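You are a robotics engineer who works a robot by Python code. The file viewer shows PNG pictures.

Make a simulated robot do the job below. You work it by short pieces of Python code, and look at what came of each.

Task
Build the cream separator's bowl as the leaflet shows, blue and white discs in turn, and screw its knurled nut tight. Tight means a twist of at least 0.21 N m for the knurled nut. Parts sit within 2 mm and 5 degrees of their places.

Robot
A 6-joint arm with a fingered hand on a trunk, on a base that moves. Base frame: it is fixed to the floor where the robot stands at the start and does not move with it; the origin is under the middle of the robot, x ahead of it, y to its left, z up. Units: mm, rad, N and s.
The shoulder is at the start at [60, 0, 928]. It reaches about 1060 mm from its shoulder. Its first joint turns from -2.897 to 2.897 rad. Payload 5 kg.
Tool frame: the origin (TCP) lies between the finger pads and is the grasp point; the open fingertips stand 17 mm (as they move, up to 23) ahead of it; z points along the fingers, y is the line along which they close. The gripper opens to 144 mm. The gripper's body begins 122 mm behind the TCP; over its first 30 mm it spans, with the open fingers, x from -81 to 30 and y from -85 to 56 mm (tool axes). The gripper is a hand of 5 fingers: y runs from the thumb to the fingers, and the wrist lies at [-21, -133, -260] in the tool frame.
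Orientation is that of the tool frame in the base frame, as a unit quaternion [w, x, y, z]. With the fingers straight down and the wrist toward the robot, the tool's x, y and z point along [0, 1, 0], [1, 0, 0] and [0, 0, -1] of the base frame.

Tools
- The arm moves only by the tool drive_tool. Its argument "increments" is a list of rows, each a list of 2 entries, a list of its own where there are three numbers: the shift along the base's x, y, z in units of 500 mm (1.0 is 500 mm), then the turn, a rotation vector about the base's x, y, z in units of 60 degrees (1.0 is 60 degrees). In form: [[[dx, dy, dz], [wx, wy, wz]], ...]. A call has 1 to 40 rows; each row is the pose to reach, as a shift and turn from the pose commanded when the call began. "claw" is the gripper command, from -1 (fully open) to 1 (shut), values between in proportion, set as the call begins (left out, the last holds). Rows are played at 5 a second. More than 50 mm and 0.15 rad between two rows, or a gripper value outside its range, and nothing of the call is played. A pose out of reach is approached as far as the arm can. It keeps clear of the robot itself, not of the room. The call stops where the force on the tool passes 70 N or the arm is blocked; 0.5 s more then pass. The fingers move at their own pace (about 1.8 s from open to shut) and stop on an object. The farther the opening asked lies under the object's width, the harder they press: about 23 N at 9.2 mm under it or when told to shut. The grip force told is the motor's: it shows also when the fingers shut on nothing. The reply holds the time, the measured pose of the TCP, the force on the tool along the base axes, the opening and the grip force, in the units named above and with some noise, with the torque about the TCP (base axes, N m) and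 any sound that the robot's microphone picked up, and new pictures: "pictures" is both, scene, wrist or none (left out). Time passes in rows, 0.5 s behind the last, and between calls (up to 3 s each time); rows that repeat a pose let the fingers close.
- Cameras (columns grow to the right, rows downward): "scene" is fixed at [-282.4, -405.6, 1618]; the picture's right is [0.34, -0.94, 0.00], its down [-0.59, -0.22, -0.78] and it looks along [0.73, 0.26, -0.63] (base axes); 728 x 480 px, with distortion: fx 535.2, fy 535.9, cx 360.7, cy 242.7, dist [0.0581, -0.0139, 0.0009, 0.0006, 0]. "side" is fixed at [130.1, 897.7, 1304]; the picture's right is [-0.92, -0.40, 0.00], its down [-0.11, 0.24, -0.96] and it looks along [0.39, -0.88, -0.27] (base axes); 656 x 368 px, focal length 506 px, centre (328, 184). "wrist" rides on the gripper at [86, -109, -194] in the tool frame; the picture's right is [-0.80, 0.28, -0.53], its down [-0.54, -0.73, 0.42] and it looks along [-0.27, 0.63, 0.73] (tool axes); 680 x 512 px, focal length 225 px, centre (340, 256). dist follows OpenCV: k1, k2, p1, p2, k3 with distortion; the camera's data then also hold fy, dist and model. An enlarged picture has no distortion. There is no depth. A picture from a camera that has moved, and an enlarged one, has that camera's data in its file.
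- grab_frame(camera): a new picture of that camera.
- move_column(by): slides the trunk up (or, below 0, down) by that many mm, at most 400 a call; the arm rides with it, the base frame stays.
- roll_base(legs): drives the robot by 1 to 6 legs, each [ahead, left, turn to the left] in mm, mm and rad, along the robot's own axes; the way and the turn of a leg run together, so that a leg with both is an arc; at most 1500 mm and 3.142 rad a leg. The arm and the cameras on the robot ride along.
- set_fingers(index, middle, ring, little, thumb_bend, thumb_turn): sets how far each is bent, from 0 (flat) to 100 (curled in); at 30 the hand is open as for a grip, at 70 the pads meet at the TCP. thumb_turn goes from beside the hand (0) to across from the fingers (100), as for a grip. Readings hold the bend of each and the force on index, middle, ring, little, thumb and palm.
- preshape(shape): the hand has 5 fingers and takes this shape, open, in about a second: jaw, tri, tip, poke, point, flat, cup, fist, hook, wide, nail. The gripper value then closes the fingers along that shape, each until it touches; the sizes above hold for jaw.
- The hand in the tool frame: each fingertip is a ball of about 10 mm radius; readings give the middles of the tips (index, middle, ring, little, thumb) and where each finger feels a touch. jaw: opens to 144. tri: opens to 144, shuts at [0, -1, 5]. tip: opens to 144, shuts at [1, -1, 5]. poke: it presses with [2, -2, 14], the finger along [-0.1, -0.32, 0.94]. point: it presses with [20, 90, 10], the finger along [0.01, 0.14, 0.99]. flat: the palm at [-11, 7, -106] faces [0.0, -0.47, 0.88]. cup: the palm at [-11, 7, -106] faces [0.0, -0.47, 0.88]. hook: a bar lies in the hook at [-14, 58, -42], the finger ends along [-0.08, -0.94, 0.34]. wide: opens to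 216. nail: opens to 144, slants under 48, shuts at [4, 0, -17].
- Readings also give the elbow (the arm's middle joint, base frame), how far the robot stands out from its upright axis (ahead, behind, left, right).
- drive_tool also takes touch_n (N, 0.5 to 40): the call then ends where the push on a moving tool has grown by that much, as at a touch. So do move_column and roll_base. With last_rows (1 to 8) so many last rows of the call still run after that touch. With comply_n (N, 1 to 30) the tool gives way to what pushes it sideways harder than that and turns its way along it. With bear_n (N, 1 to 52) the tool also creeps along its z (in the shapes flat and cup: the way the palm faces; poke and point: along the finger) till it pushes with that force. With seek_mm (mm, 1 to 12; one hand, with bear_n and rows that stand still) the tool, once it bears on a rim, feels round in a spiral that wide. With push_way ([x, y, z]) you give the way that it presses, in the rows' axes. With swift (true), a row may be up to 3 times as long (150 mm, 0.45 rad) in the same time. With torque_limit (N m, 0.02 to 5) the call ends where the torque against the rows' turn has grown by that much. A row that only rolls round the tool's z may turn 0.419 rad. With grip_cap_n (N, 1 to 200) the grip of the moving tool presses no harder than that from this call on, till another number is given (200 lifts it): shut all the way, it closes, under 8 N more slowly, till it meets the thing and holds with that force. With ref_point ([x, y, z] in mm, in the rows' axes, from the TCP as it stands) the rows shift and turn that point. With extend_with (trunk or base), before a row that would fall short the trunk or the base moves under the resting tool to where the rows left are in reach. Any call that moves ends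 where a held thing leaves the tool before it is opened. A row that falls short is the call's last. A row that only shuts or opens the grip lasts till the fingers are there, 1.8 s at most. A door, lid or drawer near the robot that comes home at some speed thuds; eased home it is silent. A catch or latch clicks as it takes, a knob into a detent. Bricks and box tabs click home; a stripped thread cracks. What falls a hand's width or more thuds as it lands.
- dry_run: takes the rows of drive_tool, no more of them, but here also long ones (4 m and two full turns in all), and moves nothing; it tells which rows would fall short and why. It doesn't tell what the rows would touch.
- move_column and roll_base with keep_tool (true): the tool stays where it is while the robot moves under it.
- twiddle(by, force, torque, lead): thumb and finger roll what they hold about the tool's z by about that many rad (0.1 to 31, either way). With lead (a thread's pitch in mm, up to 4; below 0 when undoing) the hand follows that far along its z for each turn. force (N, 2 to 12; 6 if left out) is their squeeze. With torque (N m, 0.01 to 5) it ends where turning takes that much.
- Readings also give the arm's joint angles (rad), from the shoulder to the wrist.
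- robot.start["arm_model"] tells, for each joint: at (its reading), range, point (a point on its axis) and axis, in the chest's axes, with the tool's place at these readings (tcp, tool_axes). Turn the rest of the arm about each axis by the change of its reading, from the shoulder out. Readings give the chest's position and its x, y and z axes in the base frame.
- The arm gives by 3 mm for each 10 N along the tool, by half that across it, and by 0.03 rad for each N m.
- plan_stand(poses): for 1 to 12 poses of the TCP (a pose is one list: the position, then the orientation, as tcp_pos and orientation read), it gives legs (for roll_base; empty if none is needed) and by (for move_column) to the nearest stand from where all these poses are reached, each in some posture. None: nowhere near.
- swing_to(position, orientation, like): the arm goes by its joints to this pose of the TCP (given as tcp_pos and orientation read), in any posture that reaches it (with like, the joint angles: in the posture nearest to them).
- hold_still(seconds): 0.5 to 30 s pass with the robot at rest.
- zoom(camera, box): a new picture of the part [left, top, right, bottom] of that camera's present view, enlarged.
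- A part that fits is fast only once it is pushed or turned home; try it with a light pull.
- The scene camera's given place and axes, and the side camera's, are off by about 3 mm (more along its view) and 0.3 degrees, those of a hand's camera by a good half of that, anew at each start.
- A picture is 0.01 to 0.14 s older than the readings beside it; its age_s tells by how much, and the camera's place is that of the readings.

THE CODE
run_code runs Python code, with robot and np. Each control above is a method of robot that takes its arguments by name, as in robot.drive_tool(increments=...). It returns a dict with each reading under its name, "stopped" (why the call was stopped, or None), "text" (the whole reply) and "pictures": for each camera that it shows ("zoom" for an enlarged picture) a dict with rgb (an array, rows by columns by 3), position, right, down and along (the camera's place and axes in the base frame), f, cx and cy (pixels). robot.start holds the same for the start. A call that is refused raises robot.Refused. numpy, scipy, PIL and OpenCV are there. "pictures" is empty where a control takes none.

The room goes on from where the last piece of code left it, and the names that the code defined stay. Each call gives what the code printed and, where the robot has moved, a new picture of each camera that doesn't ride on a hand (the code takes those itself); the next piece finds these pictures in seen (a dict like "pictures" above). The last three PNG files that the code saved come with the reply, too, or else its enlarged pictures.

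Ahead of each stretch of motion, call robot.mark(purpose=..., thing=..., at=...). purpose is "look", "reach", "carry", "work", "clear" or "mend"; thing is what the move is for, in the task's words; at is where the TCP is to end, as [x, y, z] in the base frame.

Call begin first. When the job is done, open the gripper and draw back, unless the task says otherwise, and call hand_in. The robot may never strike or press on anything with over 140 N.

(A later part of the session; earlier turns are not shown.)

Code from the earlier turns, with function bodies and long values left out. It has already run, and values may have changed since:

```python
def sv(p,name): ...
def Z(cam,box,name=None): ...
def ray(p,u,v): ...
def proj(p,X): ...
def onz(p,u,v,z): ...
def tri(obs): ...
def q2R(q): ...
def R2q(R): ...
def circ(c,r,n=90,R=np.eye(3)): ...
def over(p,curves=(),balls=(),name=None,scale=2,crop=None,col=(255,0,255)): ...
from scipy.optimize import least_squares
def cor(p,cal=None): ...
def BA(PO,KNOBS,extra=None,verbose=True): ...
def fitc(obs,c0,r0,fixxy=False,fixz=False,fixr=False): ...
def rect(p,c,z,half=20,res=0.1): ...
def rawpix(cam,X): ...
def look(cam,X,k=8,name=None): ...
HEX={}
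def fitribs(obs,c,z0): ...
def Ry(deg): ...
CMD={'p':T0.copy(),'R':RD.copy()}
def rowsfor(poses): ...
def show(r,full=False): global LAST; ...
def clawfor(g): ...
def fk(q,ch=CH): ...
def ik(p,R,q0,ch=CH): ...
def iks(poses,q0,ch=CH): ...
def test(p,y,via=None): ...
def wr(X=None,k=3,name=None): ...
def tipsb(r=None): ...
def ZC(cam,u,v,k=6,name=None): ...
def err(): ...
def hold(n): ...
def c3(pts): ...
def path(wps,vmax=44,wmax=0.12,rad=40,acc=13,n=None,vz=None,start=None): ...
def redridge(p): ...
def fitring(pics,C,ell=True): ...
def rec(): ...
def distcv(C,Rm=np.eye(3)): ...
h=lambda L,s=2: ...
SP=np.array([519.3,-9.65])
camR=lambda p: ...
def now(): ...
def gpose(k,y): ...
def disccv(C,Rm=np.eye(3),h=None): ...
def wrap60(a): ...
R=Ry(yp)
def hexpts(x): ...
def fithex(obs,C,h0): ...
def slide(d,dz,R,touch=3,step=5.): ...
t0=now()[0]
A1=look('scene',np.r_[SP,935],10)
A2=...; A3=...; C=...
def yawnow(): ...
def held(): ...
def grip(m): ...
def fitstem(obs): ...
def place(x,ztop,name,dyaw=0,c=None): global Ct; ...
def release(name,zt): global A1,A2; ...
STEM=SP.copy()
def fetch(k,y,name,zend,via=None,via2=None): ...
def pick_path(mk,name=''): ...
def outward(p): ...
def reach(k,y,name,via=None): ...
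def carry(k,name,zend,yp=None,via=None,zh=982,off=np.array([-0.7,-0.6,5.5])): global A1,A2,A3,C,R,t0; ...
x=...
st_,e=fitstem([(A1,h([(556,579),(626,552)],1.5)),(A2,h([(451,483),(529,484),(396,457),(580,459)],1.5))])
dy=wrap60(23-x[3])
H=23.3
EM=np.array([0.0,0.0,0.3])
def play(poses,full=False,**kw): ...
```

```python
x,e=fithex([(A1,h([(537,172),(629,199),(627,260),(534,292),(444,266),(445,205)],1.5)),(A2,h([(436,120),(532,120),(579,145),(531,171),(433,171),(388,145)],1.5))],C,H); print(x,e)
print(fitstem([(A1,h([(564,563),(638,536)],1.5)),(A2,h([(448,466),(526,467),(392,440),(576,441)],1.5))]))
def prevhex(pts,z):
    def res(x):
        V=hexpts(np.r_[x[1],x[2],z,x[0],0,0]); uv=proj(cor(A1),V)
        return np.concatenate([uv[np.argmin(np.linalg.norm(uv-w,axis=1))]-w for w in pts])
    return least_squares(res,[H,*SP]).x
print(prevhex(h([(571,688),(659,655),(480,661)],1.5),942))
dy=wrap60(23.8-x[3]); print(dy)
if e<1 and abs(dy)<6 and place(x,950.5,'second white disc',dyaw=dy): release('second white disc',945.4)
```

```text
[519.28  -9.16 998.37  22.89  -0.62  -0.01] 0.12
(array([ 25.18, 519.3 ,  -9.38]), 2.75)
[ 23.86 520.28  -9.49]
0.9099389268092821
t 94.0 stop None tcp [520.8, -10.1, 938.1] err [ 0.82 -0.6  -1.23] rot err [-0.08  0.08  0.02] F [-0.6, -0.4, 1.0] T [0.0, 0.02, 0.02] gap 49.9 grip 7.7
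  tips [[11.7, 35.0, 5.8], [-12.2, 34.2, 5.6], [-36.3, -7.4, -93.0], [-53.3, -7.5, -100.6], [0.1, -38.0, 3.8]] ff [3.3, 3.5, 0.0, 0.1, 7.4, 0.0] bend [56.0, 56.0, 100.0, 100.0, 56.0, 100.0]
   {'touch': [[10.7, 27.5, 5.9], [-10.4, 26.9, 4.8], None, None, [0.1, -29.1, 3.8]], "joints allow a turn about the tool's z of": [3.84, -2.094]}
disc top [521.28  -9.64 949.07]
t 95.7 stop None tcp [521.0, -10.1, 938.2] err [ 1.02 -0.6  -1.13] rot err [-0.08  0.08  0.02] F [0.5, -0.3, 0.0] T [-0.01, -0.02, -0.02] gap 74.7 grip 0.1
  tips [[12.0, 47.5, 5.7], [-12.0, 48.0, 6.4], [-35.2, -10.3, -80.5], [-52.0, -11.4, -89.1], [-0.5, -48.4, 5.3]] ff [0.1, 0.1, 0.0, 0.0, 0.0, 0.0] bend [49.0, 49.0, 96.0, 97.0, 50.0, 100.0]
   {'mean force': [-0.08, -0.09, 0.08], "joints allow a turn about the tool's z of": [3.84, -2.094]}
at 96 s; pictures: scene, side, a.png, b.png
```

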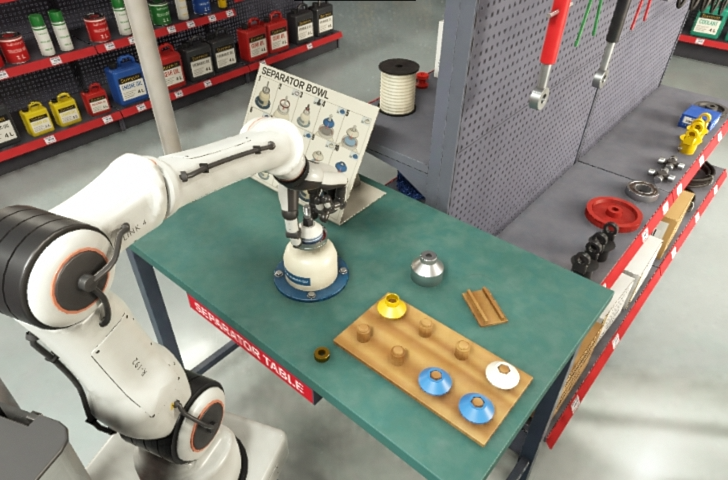

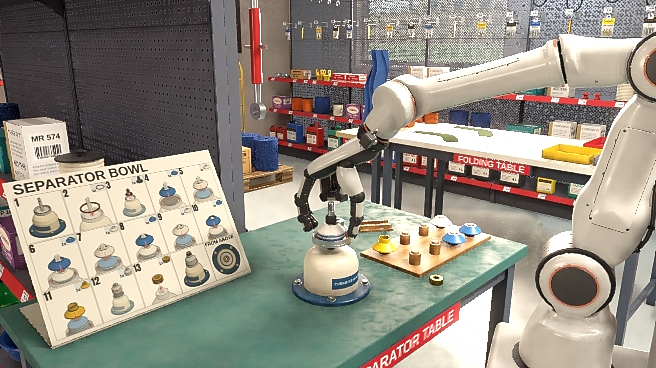

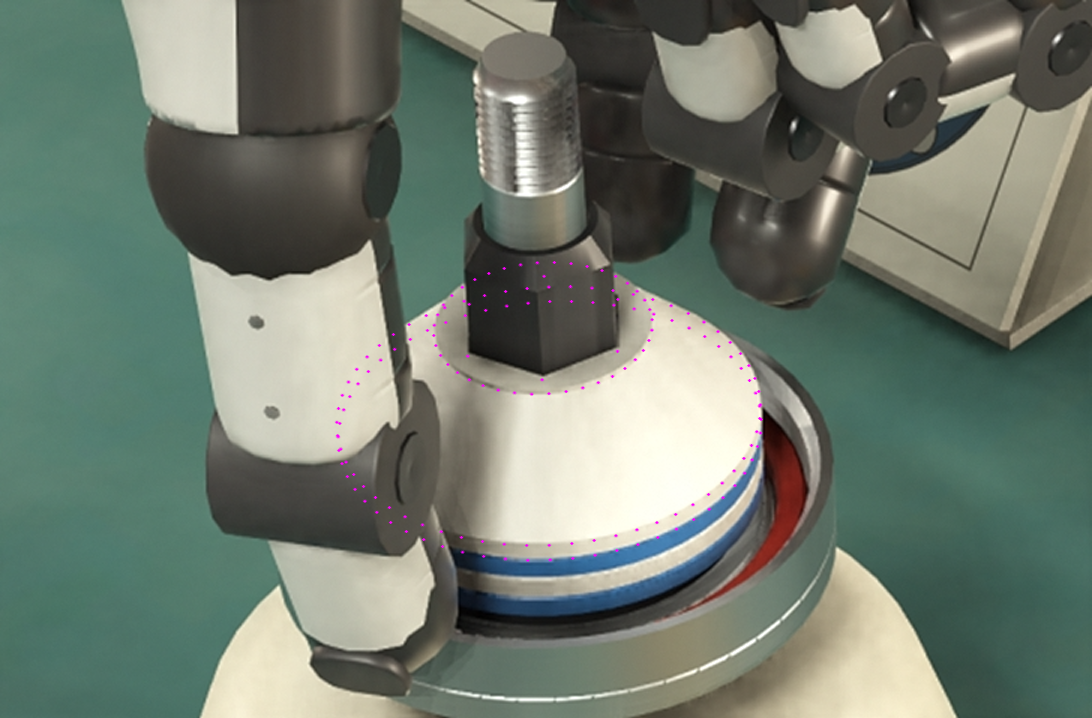

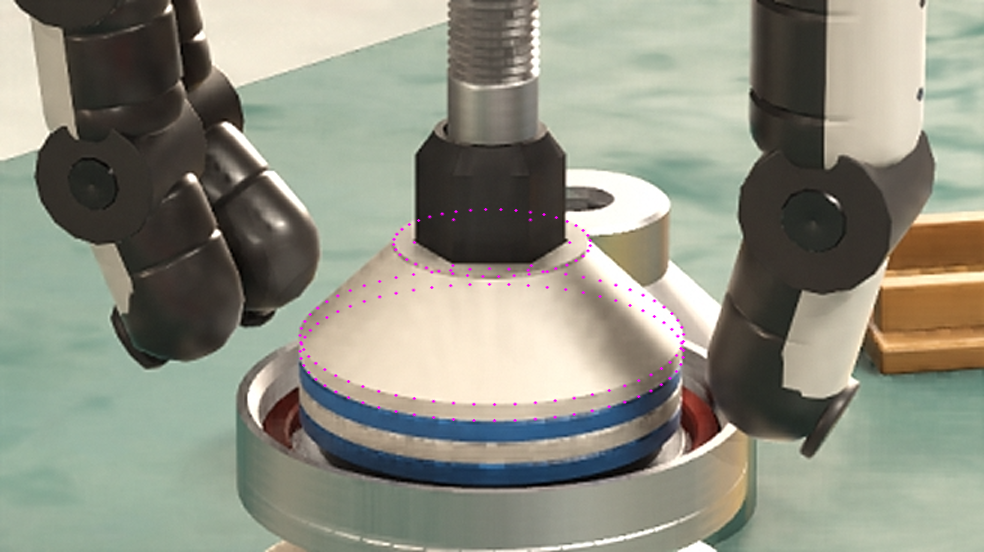

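```python
H=24.0; EM=np.array([-0.3,-0.3,-0.3])
fetch('B3',-4,'third blue disc',939)
```

```text
bow 20 rows 19 min q2 -0.4 max q4 2.24
t 100.5 stop None tcp [322.5, -338.2, 827.7] err [ 0.47  0.15 -1.3 ] rot err [-0.08  0.08 -0.13] F [-0.5, 0.1, -0.3] T [0.03, -0.01, 0.0] gap 74.7 grip 0.2
  tips [[12.0, 47.5, 5.7], [-12.0, 48.0, 6.4], [-35.1, -10.0, -79.2], [-50.4, -11.6, -87.9], [-0.5, -48.4, 5.3]] ff [0.0, 0.1, 0.0, 0.0, 0.0, 0.1] bend [49.0, 49.0, 95.0, 96.0, 50.0, 100.0]
   {"joints allow a turn about the tool's z of": [0.524, -1.222]}
miss [ 0.77  0.45 -1.  ] [-0.41  3.01 -1.37]
t 102.2 stop None tcp [322.5, -338.3, 827.9] err [ 0.47  0.05 -1.1 ] rot err [ 0.    0.   -0.13] F [-0.4, -0.5, 0.9] T [0.02, 0.01, 0.0] gap 49.6 grip 8.3
  tips [[12.7, 33.5, 5.4], [-11.5, 34.8, 4.7], [-35.0, -9.9, -85.9], [-51.0, -10.2, -94.2], [0.2, -37.6, 4.4]] ff [4.3, 3.8, 0.0, 0.1, 8.6, 0.0] bend [57.0, 57.0, 98.0, 99.0, 55.0, 100.0]
   {'mean force': [-0.01, -0.06, -0.21], 'touch': [[9.4, 26.5, 6.8], [-8.3, 26.8, 5.4], None, None, [0.0, -29.6, 4.0]], "joints allow a turn about the tool's z of": [0.524, -1.222]}
held (array([ 0.09, -0.78]), np.float64(28.823382155050677))
yaw -4.0 -> 6.526998465357131
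bow 20 rows 18 min q2 -0.37 max q4 2.23
t 106.5 stop None tcp [519.5, -6.7, 987.1] err [-0.62  1.89 -0.7 ] rot err [-0.01  0.16 -0.2 ] F [0.8, 0.1, -0.7] T [-0.01, -0.04, 0.0] gap 49.3 grip 8.7
  tips [[12.7, 33.5, 5.4], [-11.7, 34.3, 5.1], [-34.9, -6.7, -93.4], [-53.5, -6.7, -100.1], [0.2, -37.6, 4.4]] ff [4.5, 3.8, 0.0, 0.0, 8.2, 0.1] bend [57.0, 56.0, 100.0, 100.0, 55.0, 100.0]
   {'touch': [[8.7, 26.0, 6.2], [-8.2, 27.5, 6.0], None, None, [0.7, -30.8, 4.2]], "joints allow a turn about the tool's z of": [2.618, -1.745]}
C [518.96  -7.48 981.6 ]
at 106 s; pictures: scene, side, a.png, b.png, c.png
```

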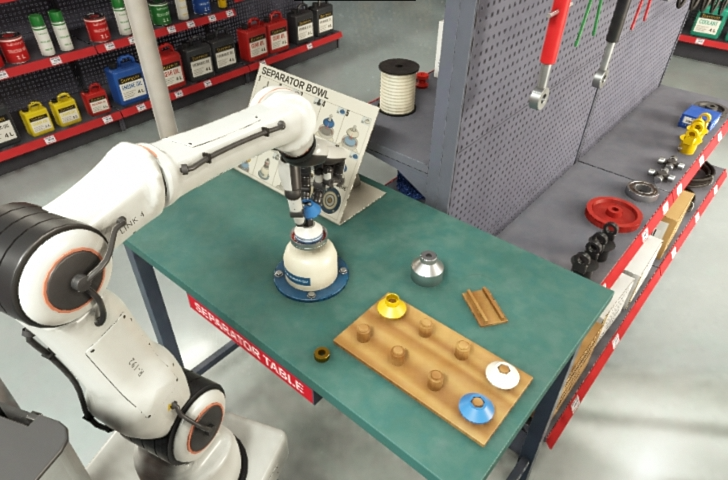

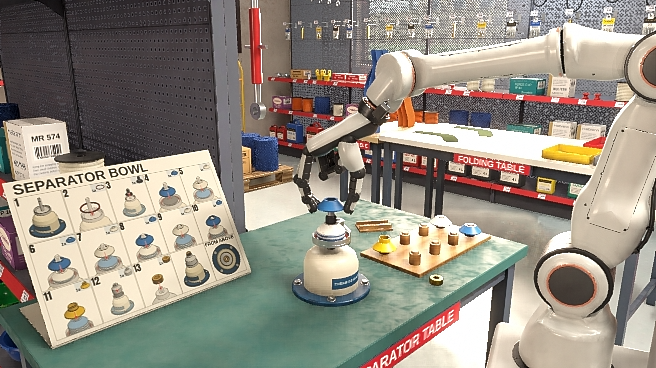

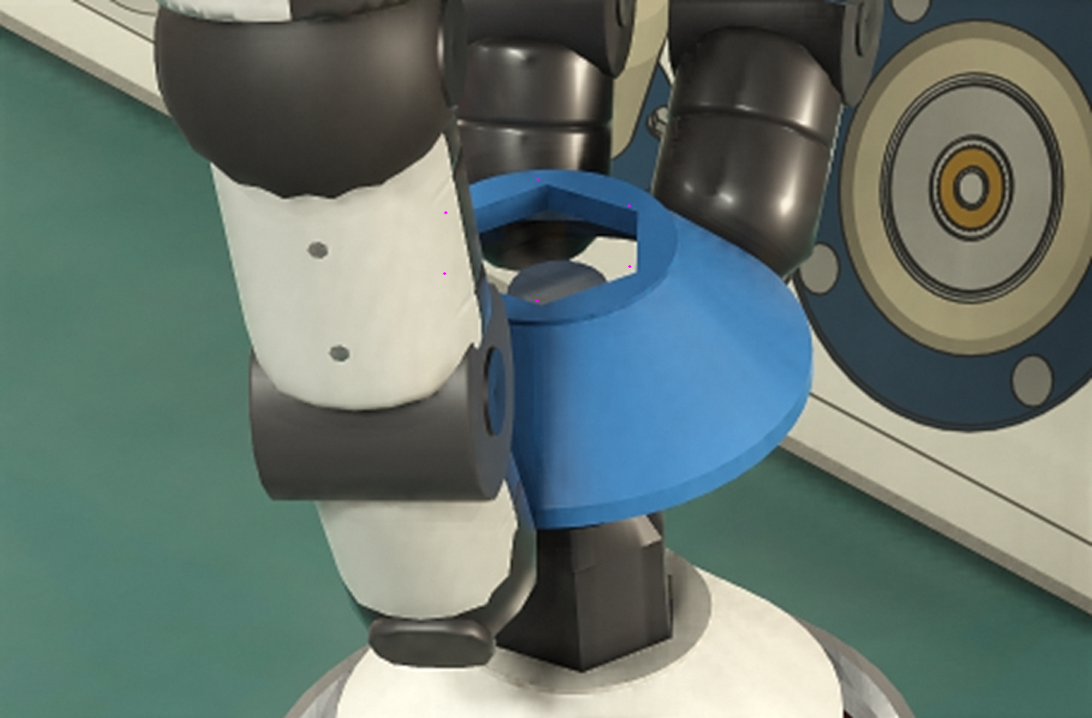

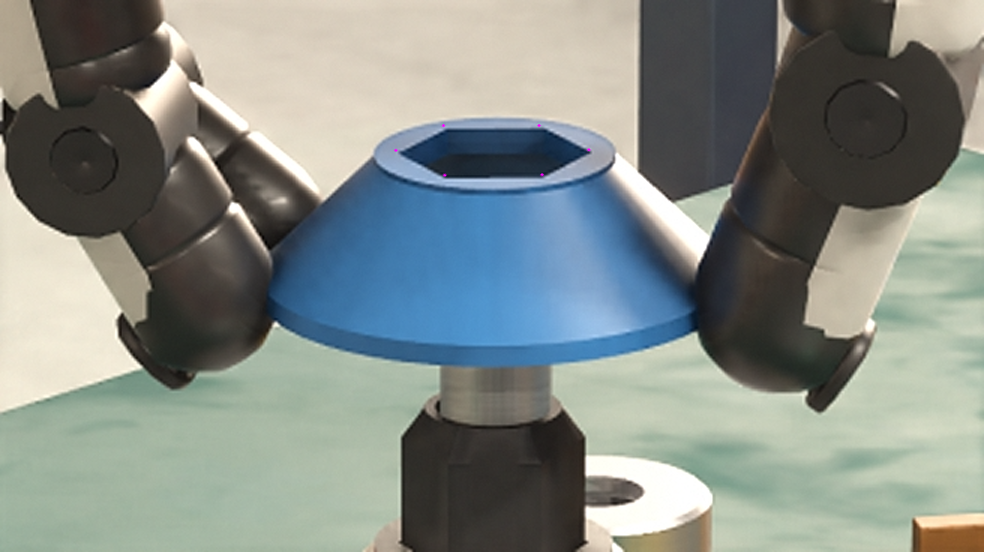

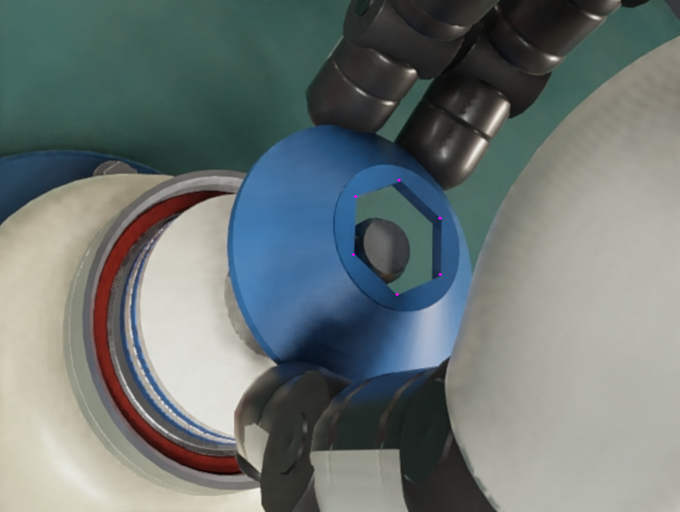

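```python
x,e=fithex([(A1,h([(549,185),(638,212),(637,273),(544,305)],1.5)),(A2,h([(446,128),(541,128),(590,152),(543,178),(445,178),(398,153)],1.5))],C,H); print(x,e)
print(fitstem([(A1,h([(581,570),(654,544)],1.5)),(A2,h([(459,463),(537,464),(402,437),(586,439)],1.5))]))
dy=wrap60(24.2-x[3]); print(dy)
def aim(): return SP+np.array([0.4,0.6])*(err()-EM)[:2]
print(aim())
if e<1 and abs(dy)<6 and place(x,950.0,'third blue disc',dyaw=dy,c=aim()): release('third blue disc',948.8)
```

```text
[519.16  -8.4  997.33  23.14  -0.29   0.28] 0.05
(array([ 25.26, 519.41,  -9.36]), 2.85)
1.0642108877198488
[519.17  -8.34]
t 109.2 stop None tcp [519.7, -8.0, 940.3] err [-0.43  0.52 -0.17] rot err [-0.01  0.16 -0.3 ] F [-0.1, 0.2, 0.6] T [0.02, -0.05, -0.01] gap 49.0 grip 7.5
  tips [[12.7, 33.5, 5.4], [-11.7, 34.3, 5.1], [-34.9, -6.7, -93.4], [-53.5, -6.7, -100.1], [0.2, -37.6, 4.4]] ff [4.5, 3.8, 0.0, 0.0, 8.0, 0.0] bend [57.0, 57.0, 100.0, 100.0, 55.0, 100.0]
   {'touch': [[9.5, 25.2, 5.8], [-7.3, 27.7, 5.4], None, None, [-0.6, -30.1, 3.8]], "joints allow a turn about the tool's z of": [4.189, -1.745]}
disc top [519.26  -9.81 950.21]
t 111.1 stop None tcp [519.7, -8.0, 940.4] err [-0.43  0.52 -0.07] rot err [-0.01  0.16 -0.3 ] F [-0.5, -0.3, 0.5] T [0.02, 0.0, 0.03] gap 75.0 grip 0.0
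  tips [[12.8, 47.8, 5.5], [-12.2, 47.7, 5.7], [-34.9, -9.8, -79.5], [-53.0, -12.7, -88.3], [0.6, -49.0, 3.7]] ff [0.1, 0.0, 0.0, 0.1, 0.1, 0.0] bend [49.0, 49.0, 96.0, 96.0, 49.0, 100.0]
   {'mean force': [0.07, -0.14, -0.21], "joints allow a turn about the tool's z of": [4.189, -1.745]}
at 111 s; pictures: scene, side, a.png, b.png
```

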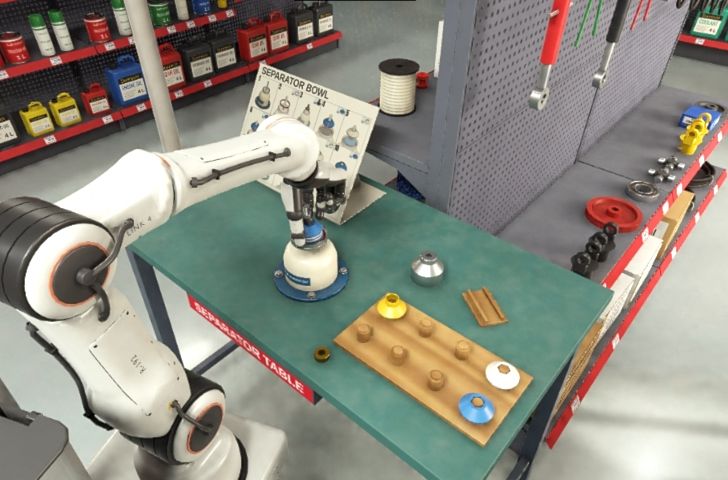

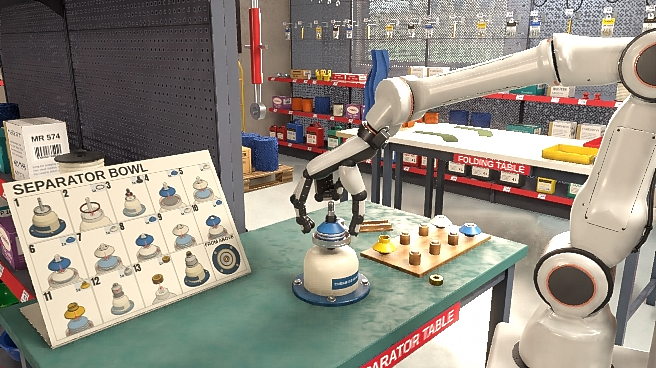

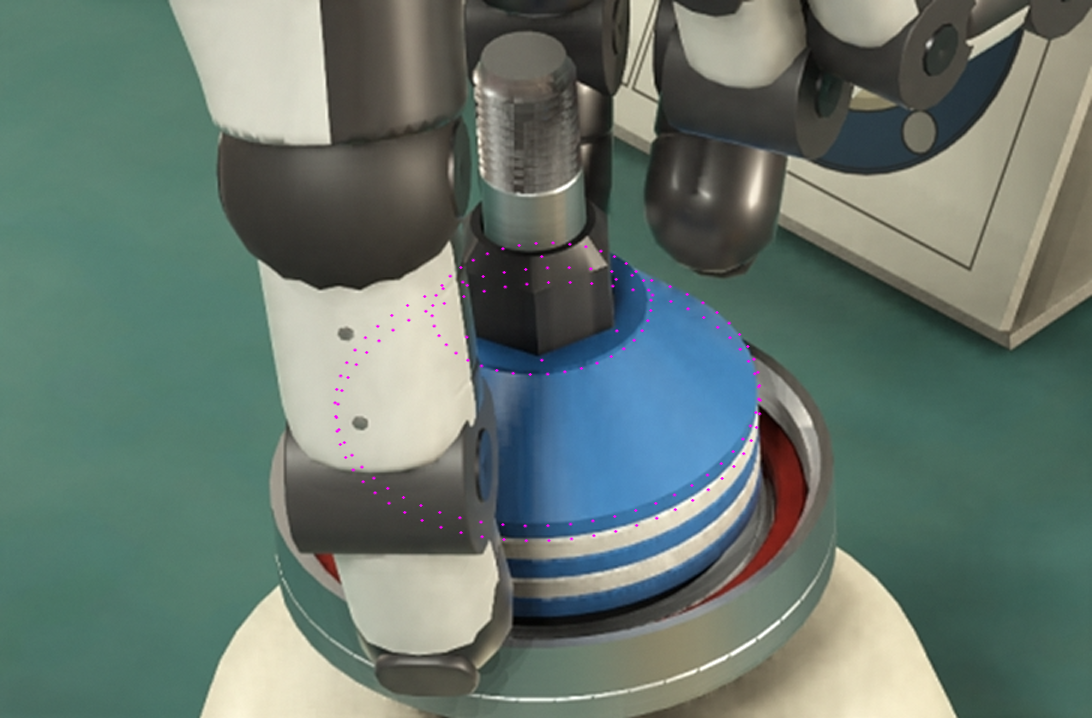

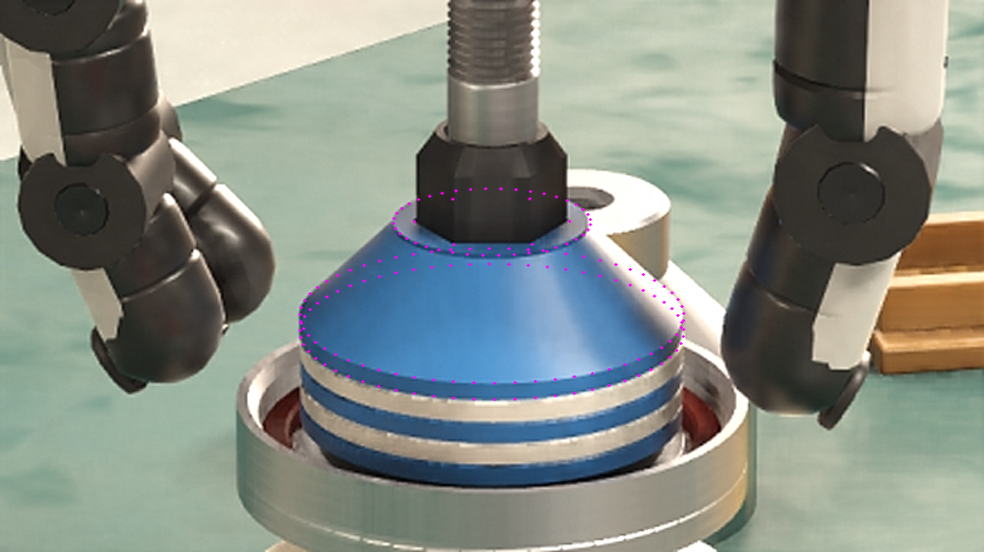

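```python
H=24.2; EM=np.array([-0.2,0.1,-0.4])
fetch('W4',0,'third white disc',942)
```

```text
bow 0 rows 21 min q2 -0.35 max q4 2.15
t 115.8 stop None tcp [377.8, -449.4, 828.8] err [ 1.86  0.03 -0.3 ] rot err [-0.08 -0.24  0.24] F [1.2, 0.9, -0.7] T [-0.04, -0.01, 0.02] gap 75.2 grip 0.0
  tips [[12.8, 47.8, 5.5], [-12.2, 47.7, 5.7], [-34.8, -9.8, -78.4], [-53.0, -12.7, -88.3], [0.6, -49.0, 3.7]] ff [0.1, 0.1, 0.0, 0.1, 0.0, 0.0] bend [49.0, 49.0, 95.0, 96.0, 49.0, 100.0]
   {"joints allow a turn about the tool's z of": [0.698, -1.047]}
miss [ 2.06 -0.07  0.1 ] [ 0.87  1.49 -0.13]
t 117.3 stop None tcp [375.9, -447.5, 829.7] err [1.41 1.93 0.6 ] rot err [-0.08 -0.24  0.24] F [0.8, -0.1, -0.9] T [-0.02, -0.03, 0.01] gap 50.7 grip 7.9
  tips [[13.4, 32.9, 6.3], [-12.4, 34.0, 5.1], [-34.8, -8.7, -82.1], [-50.4, -10.3, -89.6], [-0.2, -38.4, 3.6]] ff [3.9, 1.8, 0.0, 0.0, 5.3, 0.1] bend [57.0, 57.0, 96.0, 97.0, 55.0, 100.0]
   {'mean force': [0.23, 0.12, 0.06], 'touch': [[10.0, 26.0, 6.9], [-9.7, 25.7, 5.4], None, None, [-1.2, -30.1, 5.2]], "joints allow a turn about the tool's z of": [0.698, -1.047]}
held (array([ 0.56, -1.28]), np.float64(28.869884174743948))
yaw -1.9100080855566478e-16 -> -5.840237685260391
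bow 0 rows 20 min q2 -0.38 max q4 2.08
t 122.2 stop None tcp [520.0, -10.8, 986.9] err [-0.17 -1.69 -1.  ] rot err [0.   0.   0.25] F [0.3, -0.2, -1.0] T [0.01, -0.01, 0.01] gap 50.2 grip 8.1
  tips [[11.5, 33.4, 6.0], [-12.4, 34.0, 5.1], [-35.2, -6.5, -92.7], [-52.2, -8.0, -99.7], [-0.2, -38.4, 3.6]] ff [4.8, 3.4, 0.0, 0.0, 7.9, 0.0] bend [57.0, 57.0, 100.0, 100.0, 55.0, 100.0]
   {'touch': [[9.5, 25.2, 5.6], [-9.6, 26.3, 5.8], None, None, [-0.4, -31.5, 5.2]], "joints allow a turn about the tool's z of": [2.443, -1.92]}
C [519.33 -11.44 981.4 ]
at 122 s; pictures: scene, side, a.png, b.png, c.png
```

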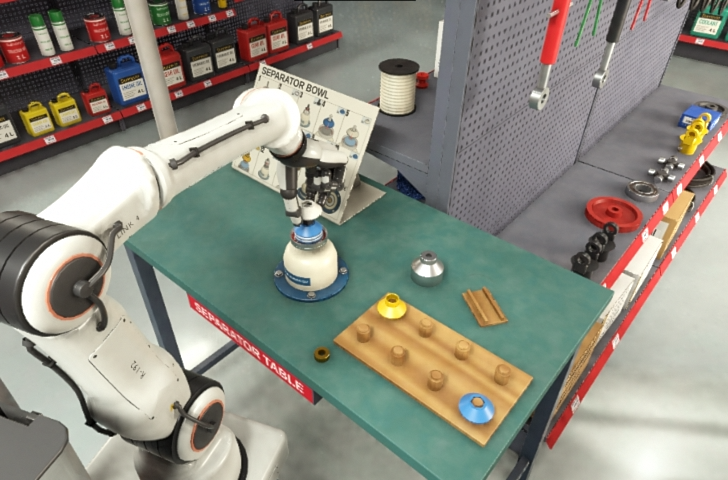

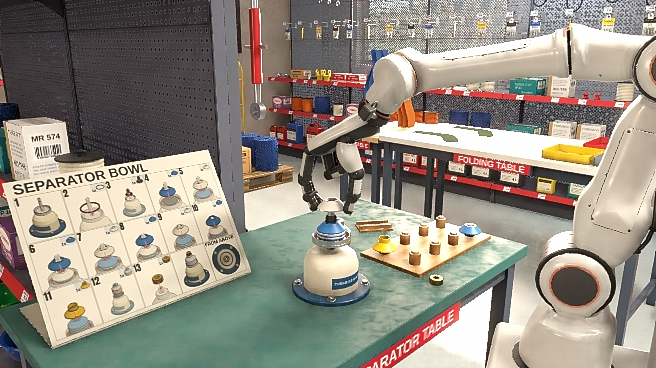

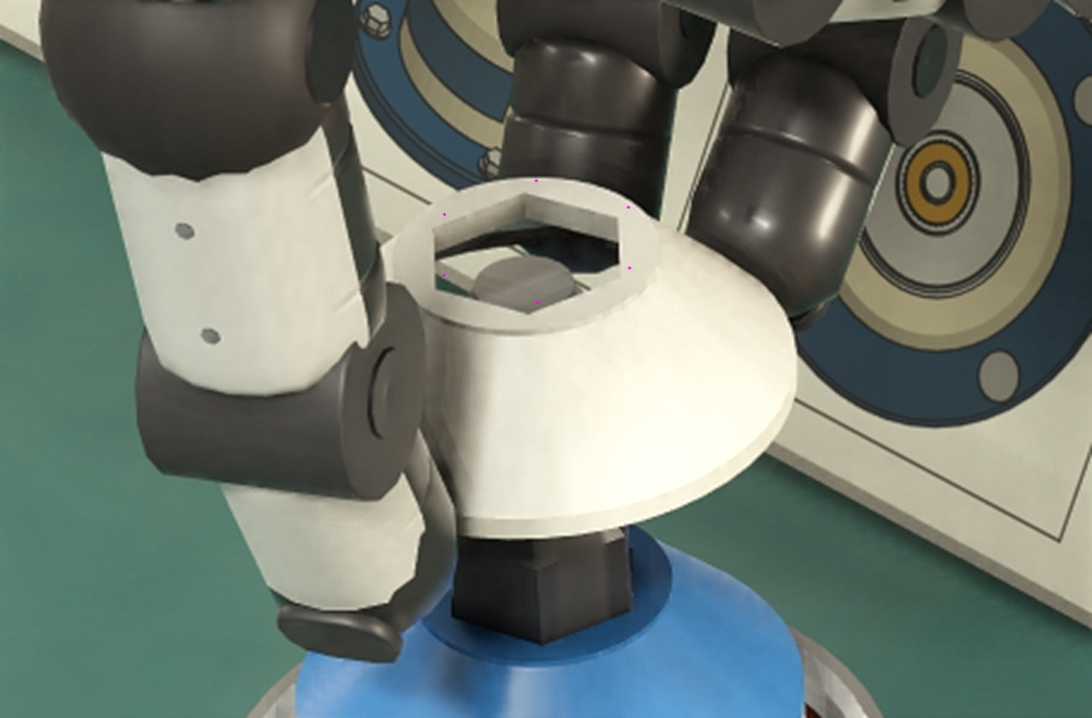

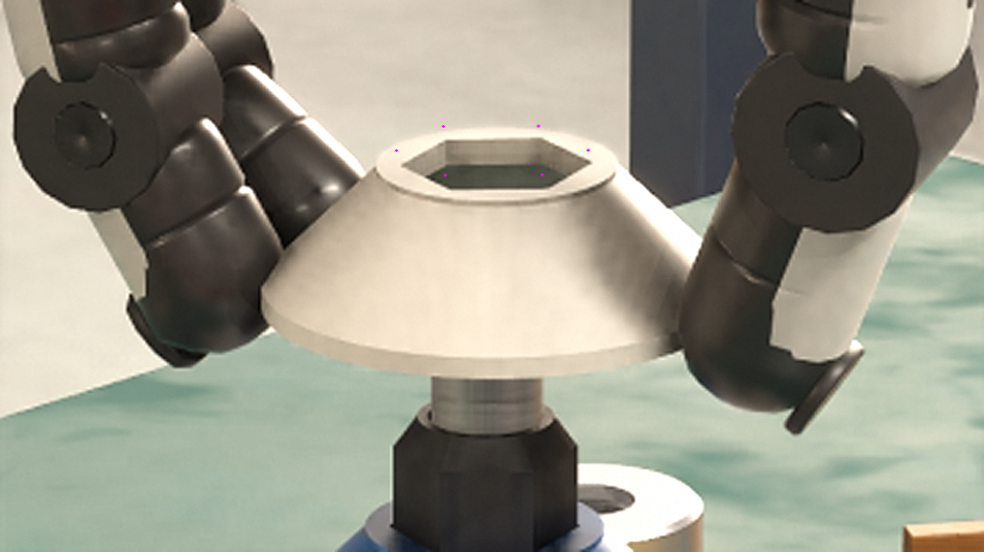

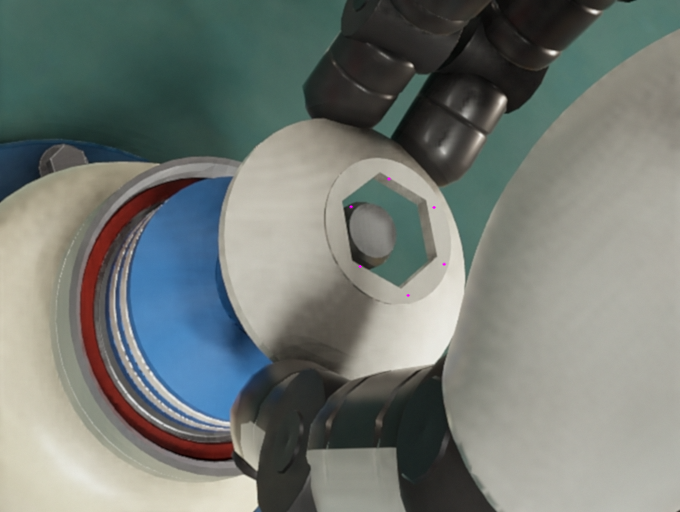

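```python
x,e=fithex([(A1,h([(526,193),(619,218),(621,280),(528,314),(435,289),(434,227)],1.5)),(A2,h([(444,139),(541,138),(591,162),(546,189),(448,190),(399,165)],1.5))],C,H); print(x,e)
print(fitstem([(A1,h([(540,566),(613,539)],1.5)),(A2,h([(450,473),(528,474),(393,446),(577,448)],1.5))]))
dy=wrap60(24.3-x[3]); print(dy,aim())
if e<1 and abs(dy)<6 and place(x,953.2,'third white disc',dyaw=dy,c=aim()): release('third white disc',952.2)
```

```text
[518.6  -10.52 996.37  24.69  -0.55   0.04] 0.06
(array([ 25.67, 519.03,  -8.63]), 2.79)
-0.38812312679005956 [519.31 -10.72]
t 125.0 stop stopped in row 10: the force on the tool changed by as much as was asked; the commanded pose now lies on the row's line, as far along as the tool got tcp [521.0, -9.3, 945.3] err [ 0.12  0.02 -0.4 ] rot err [0.09 0.08 0.07] F [1.3, 0.5, 1.0] T [0.04, 0.05, -0.02] gap 45.3 grip 7.3
  tips [[13.0, 30.0, 6.5], [-11.7, 31.4, 4.5], [-35.6, -6.1, -92.2], [-53.2, -8.1, -100.1], [0.6, -33.5, 3.8]] ff [3.9, 2.3, 0.0, 0.1, 4.5, 0.0] bend [59.0, 58.0, 100.0, 100.0, 56.0, 100.0]
   {'touch': [[11.5, 24.9, 5.6], [-11.7, 26.1, 6.7], None, None, [-0.3, -29.6, 8.1]], "joints allow a turn about the tool's z of": [3.84, -2.094], 'stopped in row 10': "the force on the tool changed by as much as was asked; the commanded pose now lies on the row's line, as far along as the tool got"}
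disc top [517.65 -10.11 954.37]
t 126.8 stop None tcp [520.9, -8.9, 944.9] err [ 0.02  0.42 -0.8 ] rot err [0.   0.   0.07] F [1.1, 0.4, 0.7] T [0.03, 0.02, 0.0] gap 74.8 grip 0.0
  tips [[12.6, 46.8, 5.9], [-11.5, 47.2, 5.4], [-36.0, -9.8, -78.7], [-50.9, -12.0, -88.1], [0.1, -49.1, 5.3]] ff [0.0, 0.0, 0.0, 0.1, 0.1, 0.0] bend [49.0, 49.0, 95.0, 96.0, 50.0, 100.0]
   {'mean force': [0.53, -0.03, 0.55], "joints allow a turn about the tool's z of": [3.84, -2.094]}
at 127 s; pictures: scene, side, a.png, b.png
```

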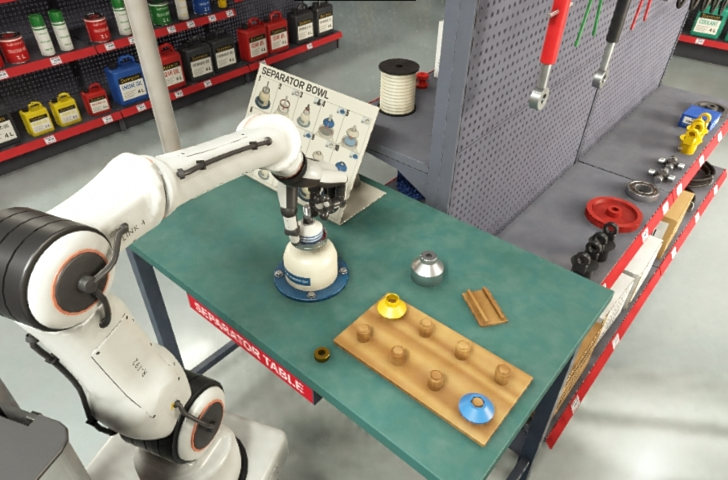

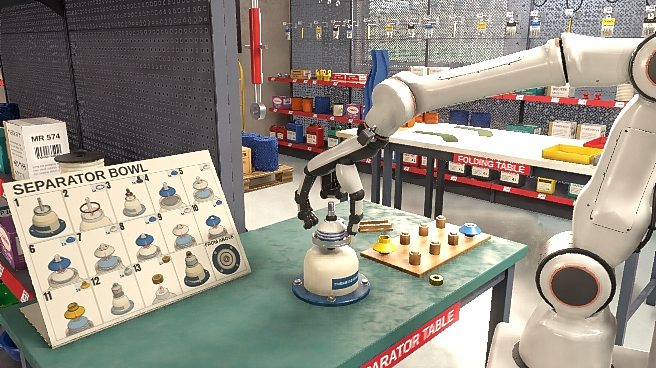

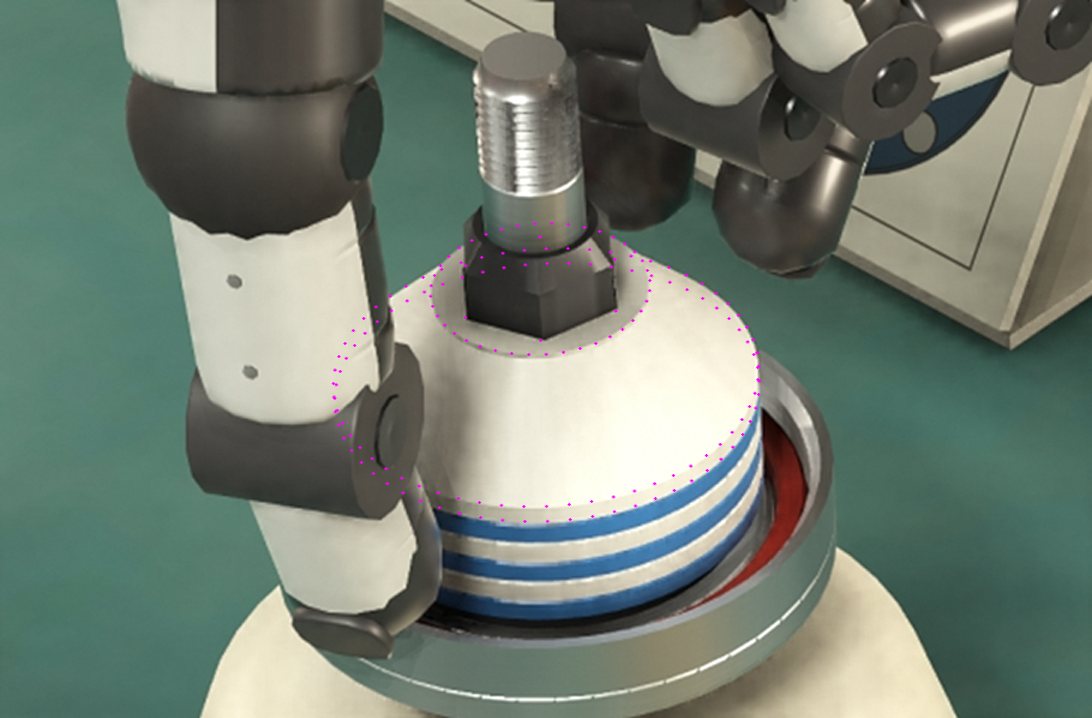

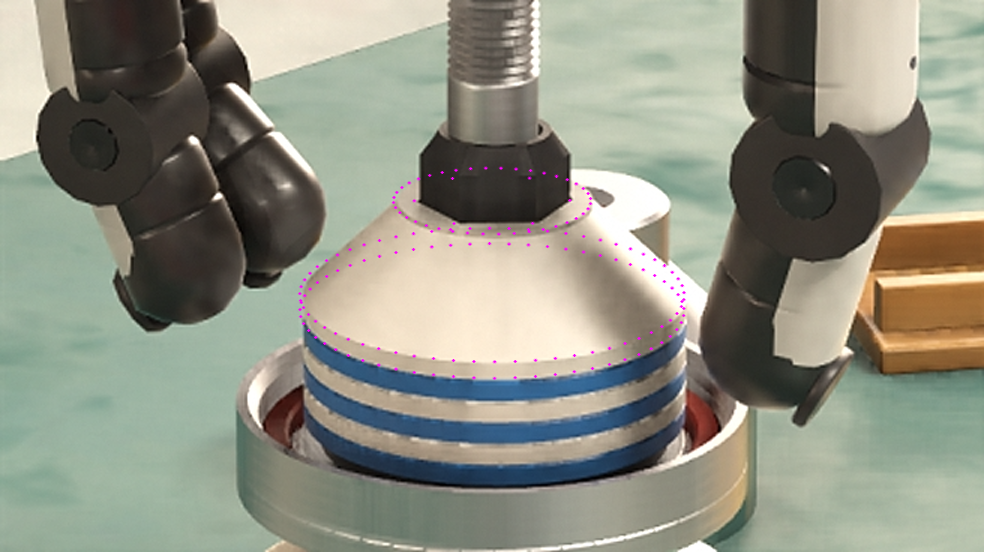

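```python
H=24.6; EM=np.array([0.1,0.1,-0.4]); ZG=828.0
fetch('B4',15,'fourth blue disc',946)
```

```text
bow 0 rows 21 min q2 -0.42 max q4 2.15
t 132.0 stop None tcp [290.6, -416.2, 828.1] err [-1.17  0.86 -0.3 ] rot err [0.   0.   0.11] F [0.1, 0.5, -0.5] T [-0.01, -0.01, 0.0] gap 74.8 grip 0.2
  tips [[12.6, 46.8, 5.9], [-11.5, 47.2, 5.4], [-36.0, -9.8, -78.7], [-50.9, -12.0, -88.1], [0.1, -49.1, 5.3]] ff [0.1, 0.0, 0.0, 0.1, 0.0, 0.0] bend [49.0, 49.0, 95.0, 96.0, 50.0, 100.0]
   {"joints allow a turn about the tool's z of": [1.047, -0.698]}
miss [-1.27  0.76  0.1 ] [-0.65  3.03  0.58]
t 134.4 stop None tcp [291.2, -415.7, 828.1] err [-1.47  1.36 -0.3 ] rot err [ 0.09 -0.07  0.11] F [0.6, 0.4, 0.1] T [0.03, -0.03, 0.01] gap 50.8 grip 8.3
  tips [[12.5, 32.8, 6.2], [-13.3, 33.7, 4.9], [-34.9, -8.4, -92.4], [-51.9, -8.2, -100.3], [0.4, -38.9, 3.7]] ff [4.1, 3.5, 0.0, 0.0, 7.7, 0.0] bend [57.0, 57.0, 100.0, 100.0, 55.0, 100.0]
   {'mean force': [0.14, 0.17, -0.27], 'touch': [[10.5, 24.9, 5.4], [-10.2, 26.3, 5.1], None, None, [-2.4, -30.3, 4.1]], "joints allow a turn about the tool's z of": [1.047, -0.698]}
held (array([-1.67, -1.36]), np.float64(28.946684924455074))
yaw 15.000000000000009 -> -7.792669382967148
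bow 0 rows 20 min q2 -0.42 max q4 2.08
t 139.5 stop None tcp [518.7, -10.0, 987.6] err [-1.19 -0.86 -0.3 ] rot err [-0.01 -0.16  0.09] F [-0.6, -0.2, -0.2] T [0.03, 0.03, -0.02] gap 49.6 grip 8.0
  tips [[13.0, 31.9, 6.1], [-13.3, 33.7, 4.9], [-35.6, -7.3, -92.8], [-51.9, -8.2, -100.3], [-1.0, -38.8, 3.2]] ff [3.9, 3.5, 0.1, 0.0, 7.0, 0.1] bend [58.0, 57.0, 100.0, 100.0, 56.0, 100.0]
   {'touch': [[10.3, 24.7, 6.2], [-11.8, 25.8, 4.5], None, None, [-3.0, -30.8, 3.9]], "joints allow a turn about the tool's z of": [2.443, -2.094]}
C [518.01 -10.62 982.1 ]
at 140 s; pictures: scene, side, a.png, b.png, c.png
```

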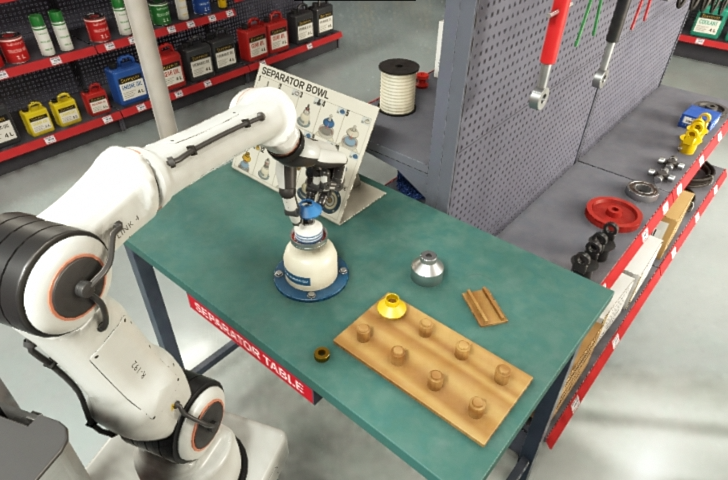

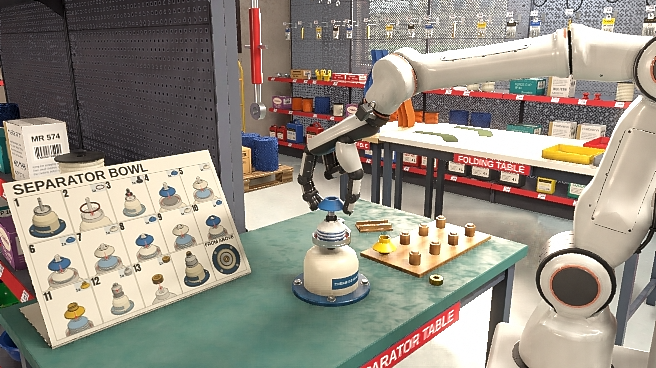

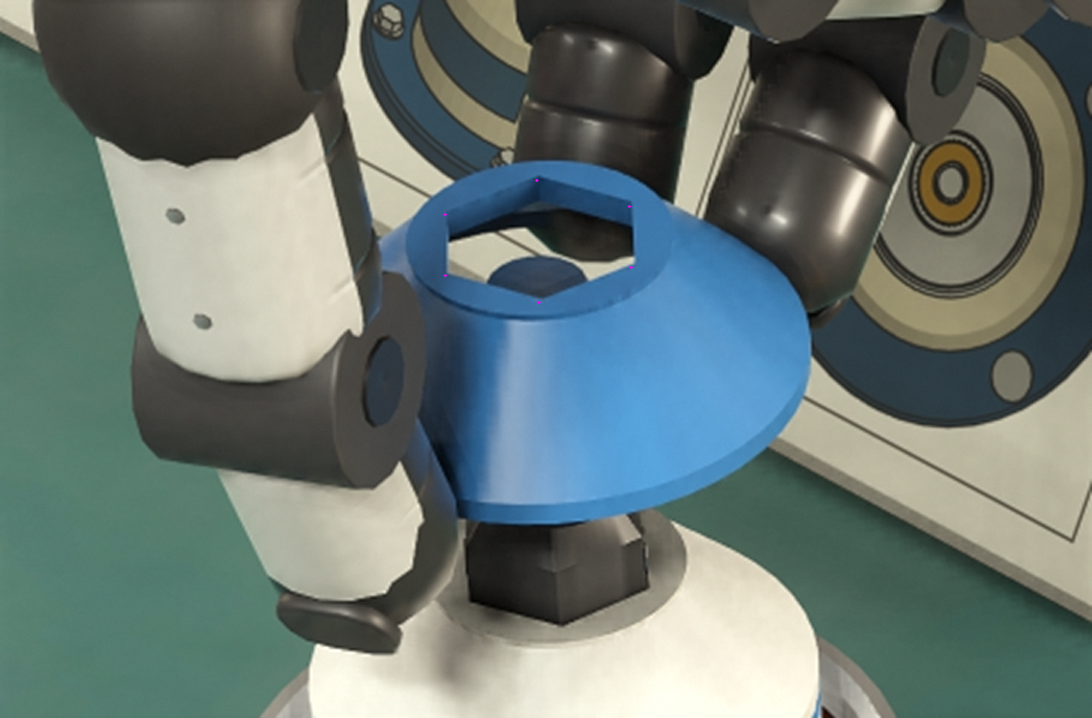

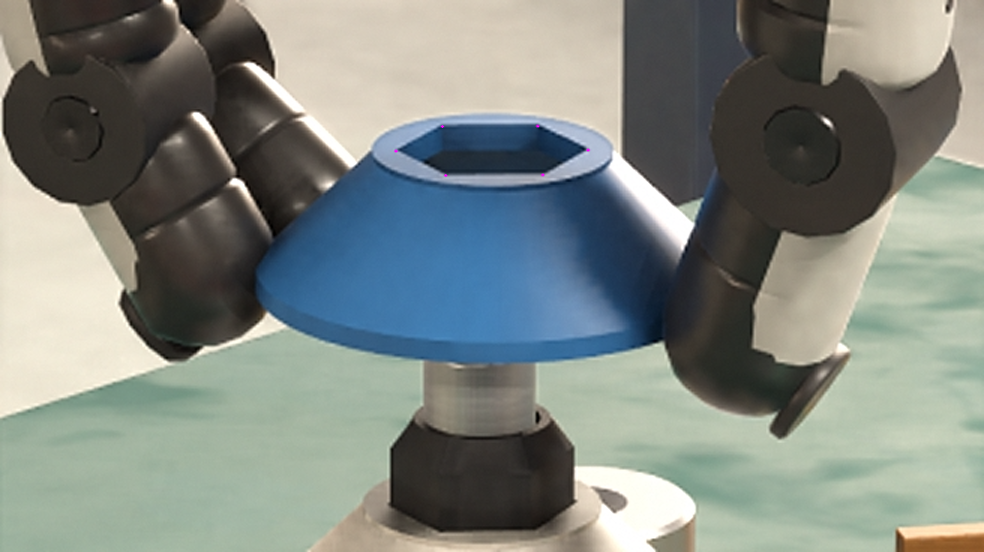

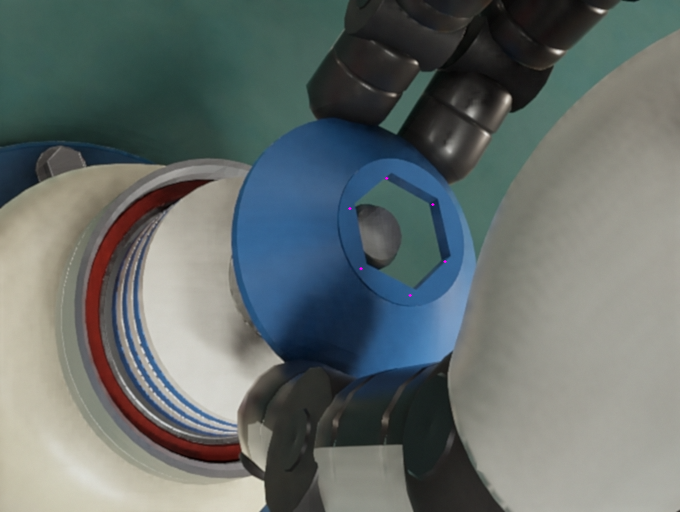

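```python
x,e=fithex([(A1,h([(539,177),(633,202),(635,264),(542,298),(448,274),(447,212)],1.5)),(A2,h([(442,125),(539,124),(589,148),(543,174),(445,175),(395,151)],1.5))],C,H); print(x,e)
print(fitstem([(A1,h([(559,570),(633,543)],1.5)),(A2,h([(447,475),(525,476),(391,448),(574,450)],1.5))]))
dy=wrap60(25-x[3]); print(dy,aim())
if e<1 and abs(dy)<6 and place(x,957.0,'fourth blue disc',dyaw=dy,c=aim()+[-.2,.1]): release('fourth blue disc',955.6)
```

```text
[518.2  -10.85 998.65  24.68  -0.56   0.02] 0.14
(array([ 25.46, 518.71,  -9.51]), 2.7)
0.32376956988409233 [518.78 -10.23]
t 142.3 stop stopped in row 10: the force on the tool changed by as much as was asked; the commanded pose now lies on the row's line, as far along as the tool got tcp [520.3, -8.6, 951.6] err [ 0.03 -0.19 -0.4 ] rot err [-0.01 -0.16  0.17] F [0.8, 0.7, 10.9] T [-0.03, -0.03, -0.07] gap 41.5 grip 7.2
  tips [[11.4, 27.6, 4.7], [-13.3, 30.1, 5.7], [-36.6, -6.3, -93.1], [-52.9, -8.3, -99.9], [1.2, -32.3, 4.6]] ff [0.0, 0.0, 0.0, 0.1, 0.0, 0.1] bend [60.0, 59.0, 100.0, 100.0, 58.0, 100.0]
   {"joints allow a turn about the tool's z of": [3.84, -2.094], 'stopped in row 10': "the force on the tool changed by as much as was asked; the commanded pose now lies on the row's line, as far along as the tool got"}
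disc top [516.79  -9.67 964.55]
stopped early
at 144 s; pictures: scene, side, a.png, b.png
```

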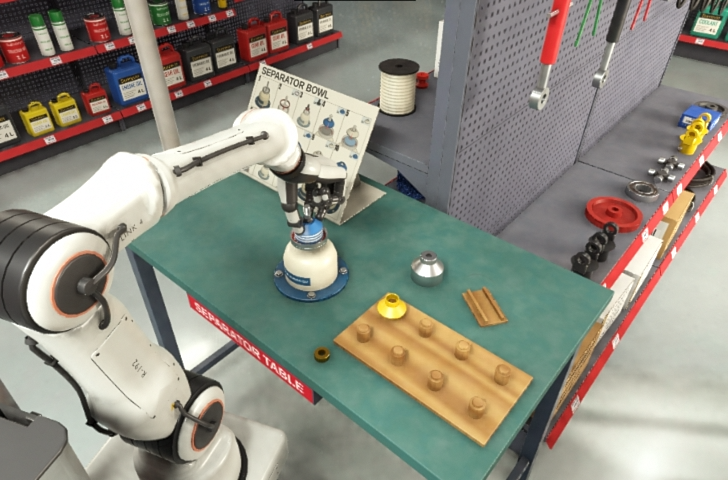

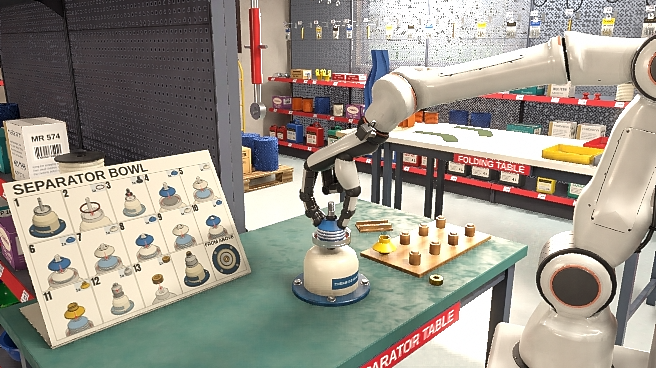

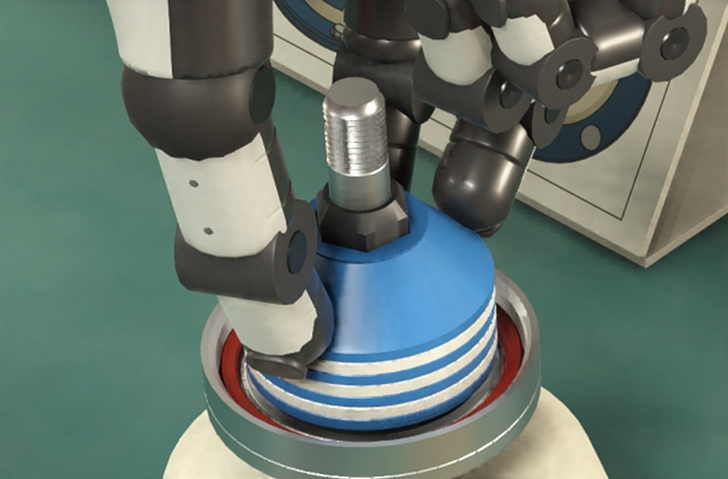

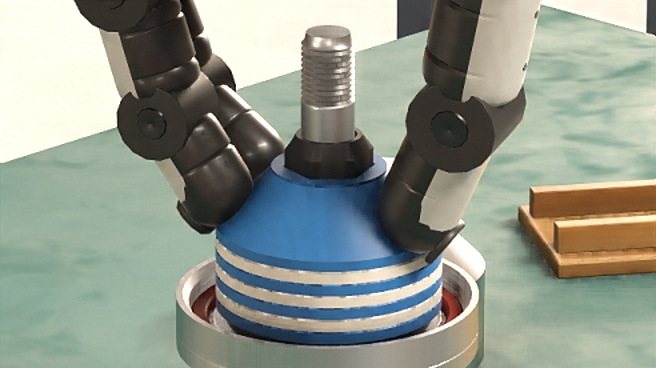

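```python
release('fourth blue disc',955.6)
```

```text
t 146.0 stop None tcp [521.1, -8.1, 955.0] err [0.83 0.31 3.  ] rot err [ 0.06 -0.25  0.17] F [-0.2, 1.0, 0.3] T [-0.01, 0.02, 0.03] gap 73.9 grip 0.0
  tips [[13.4, 47.8, 6.0], [-12.2, 46.7, 5.1], [-35.8, -9.7, -79.2], [-51.1, -12.2, -87.7], [0.4, -49.1, 3.7]] ff [0.0, 0.0, 0.0, 0.0, 0.1, 0.0] bend [49.0, 49.0, 95.0, 96.0, 50.0, 100.0]
   {'mean force': [-0.31, 0.18, 2.72], "joints allow a turn about the tool's z of": [2.793, -2.094]}
at 146 s; pictures: scene, side, a.png, b.png
```

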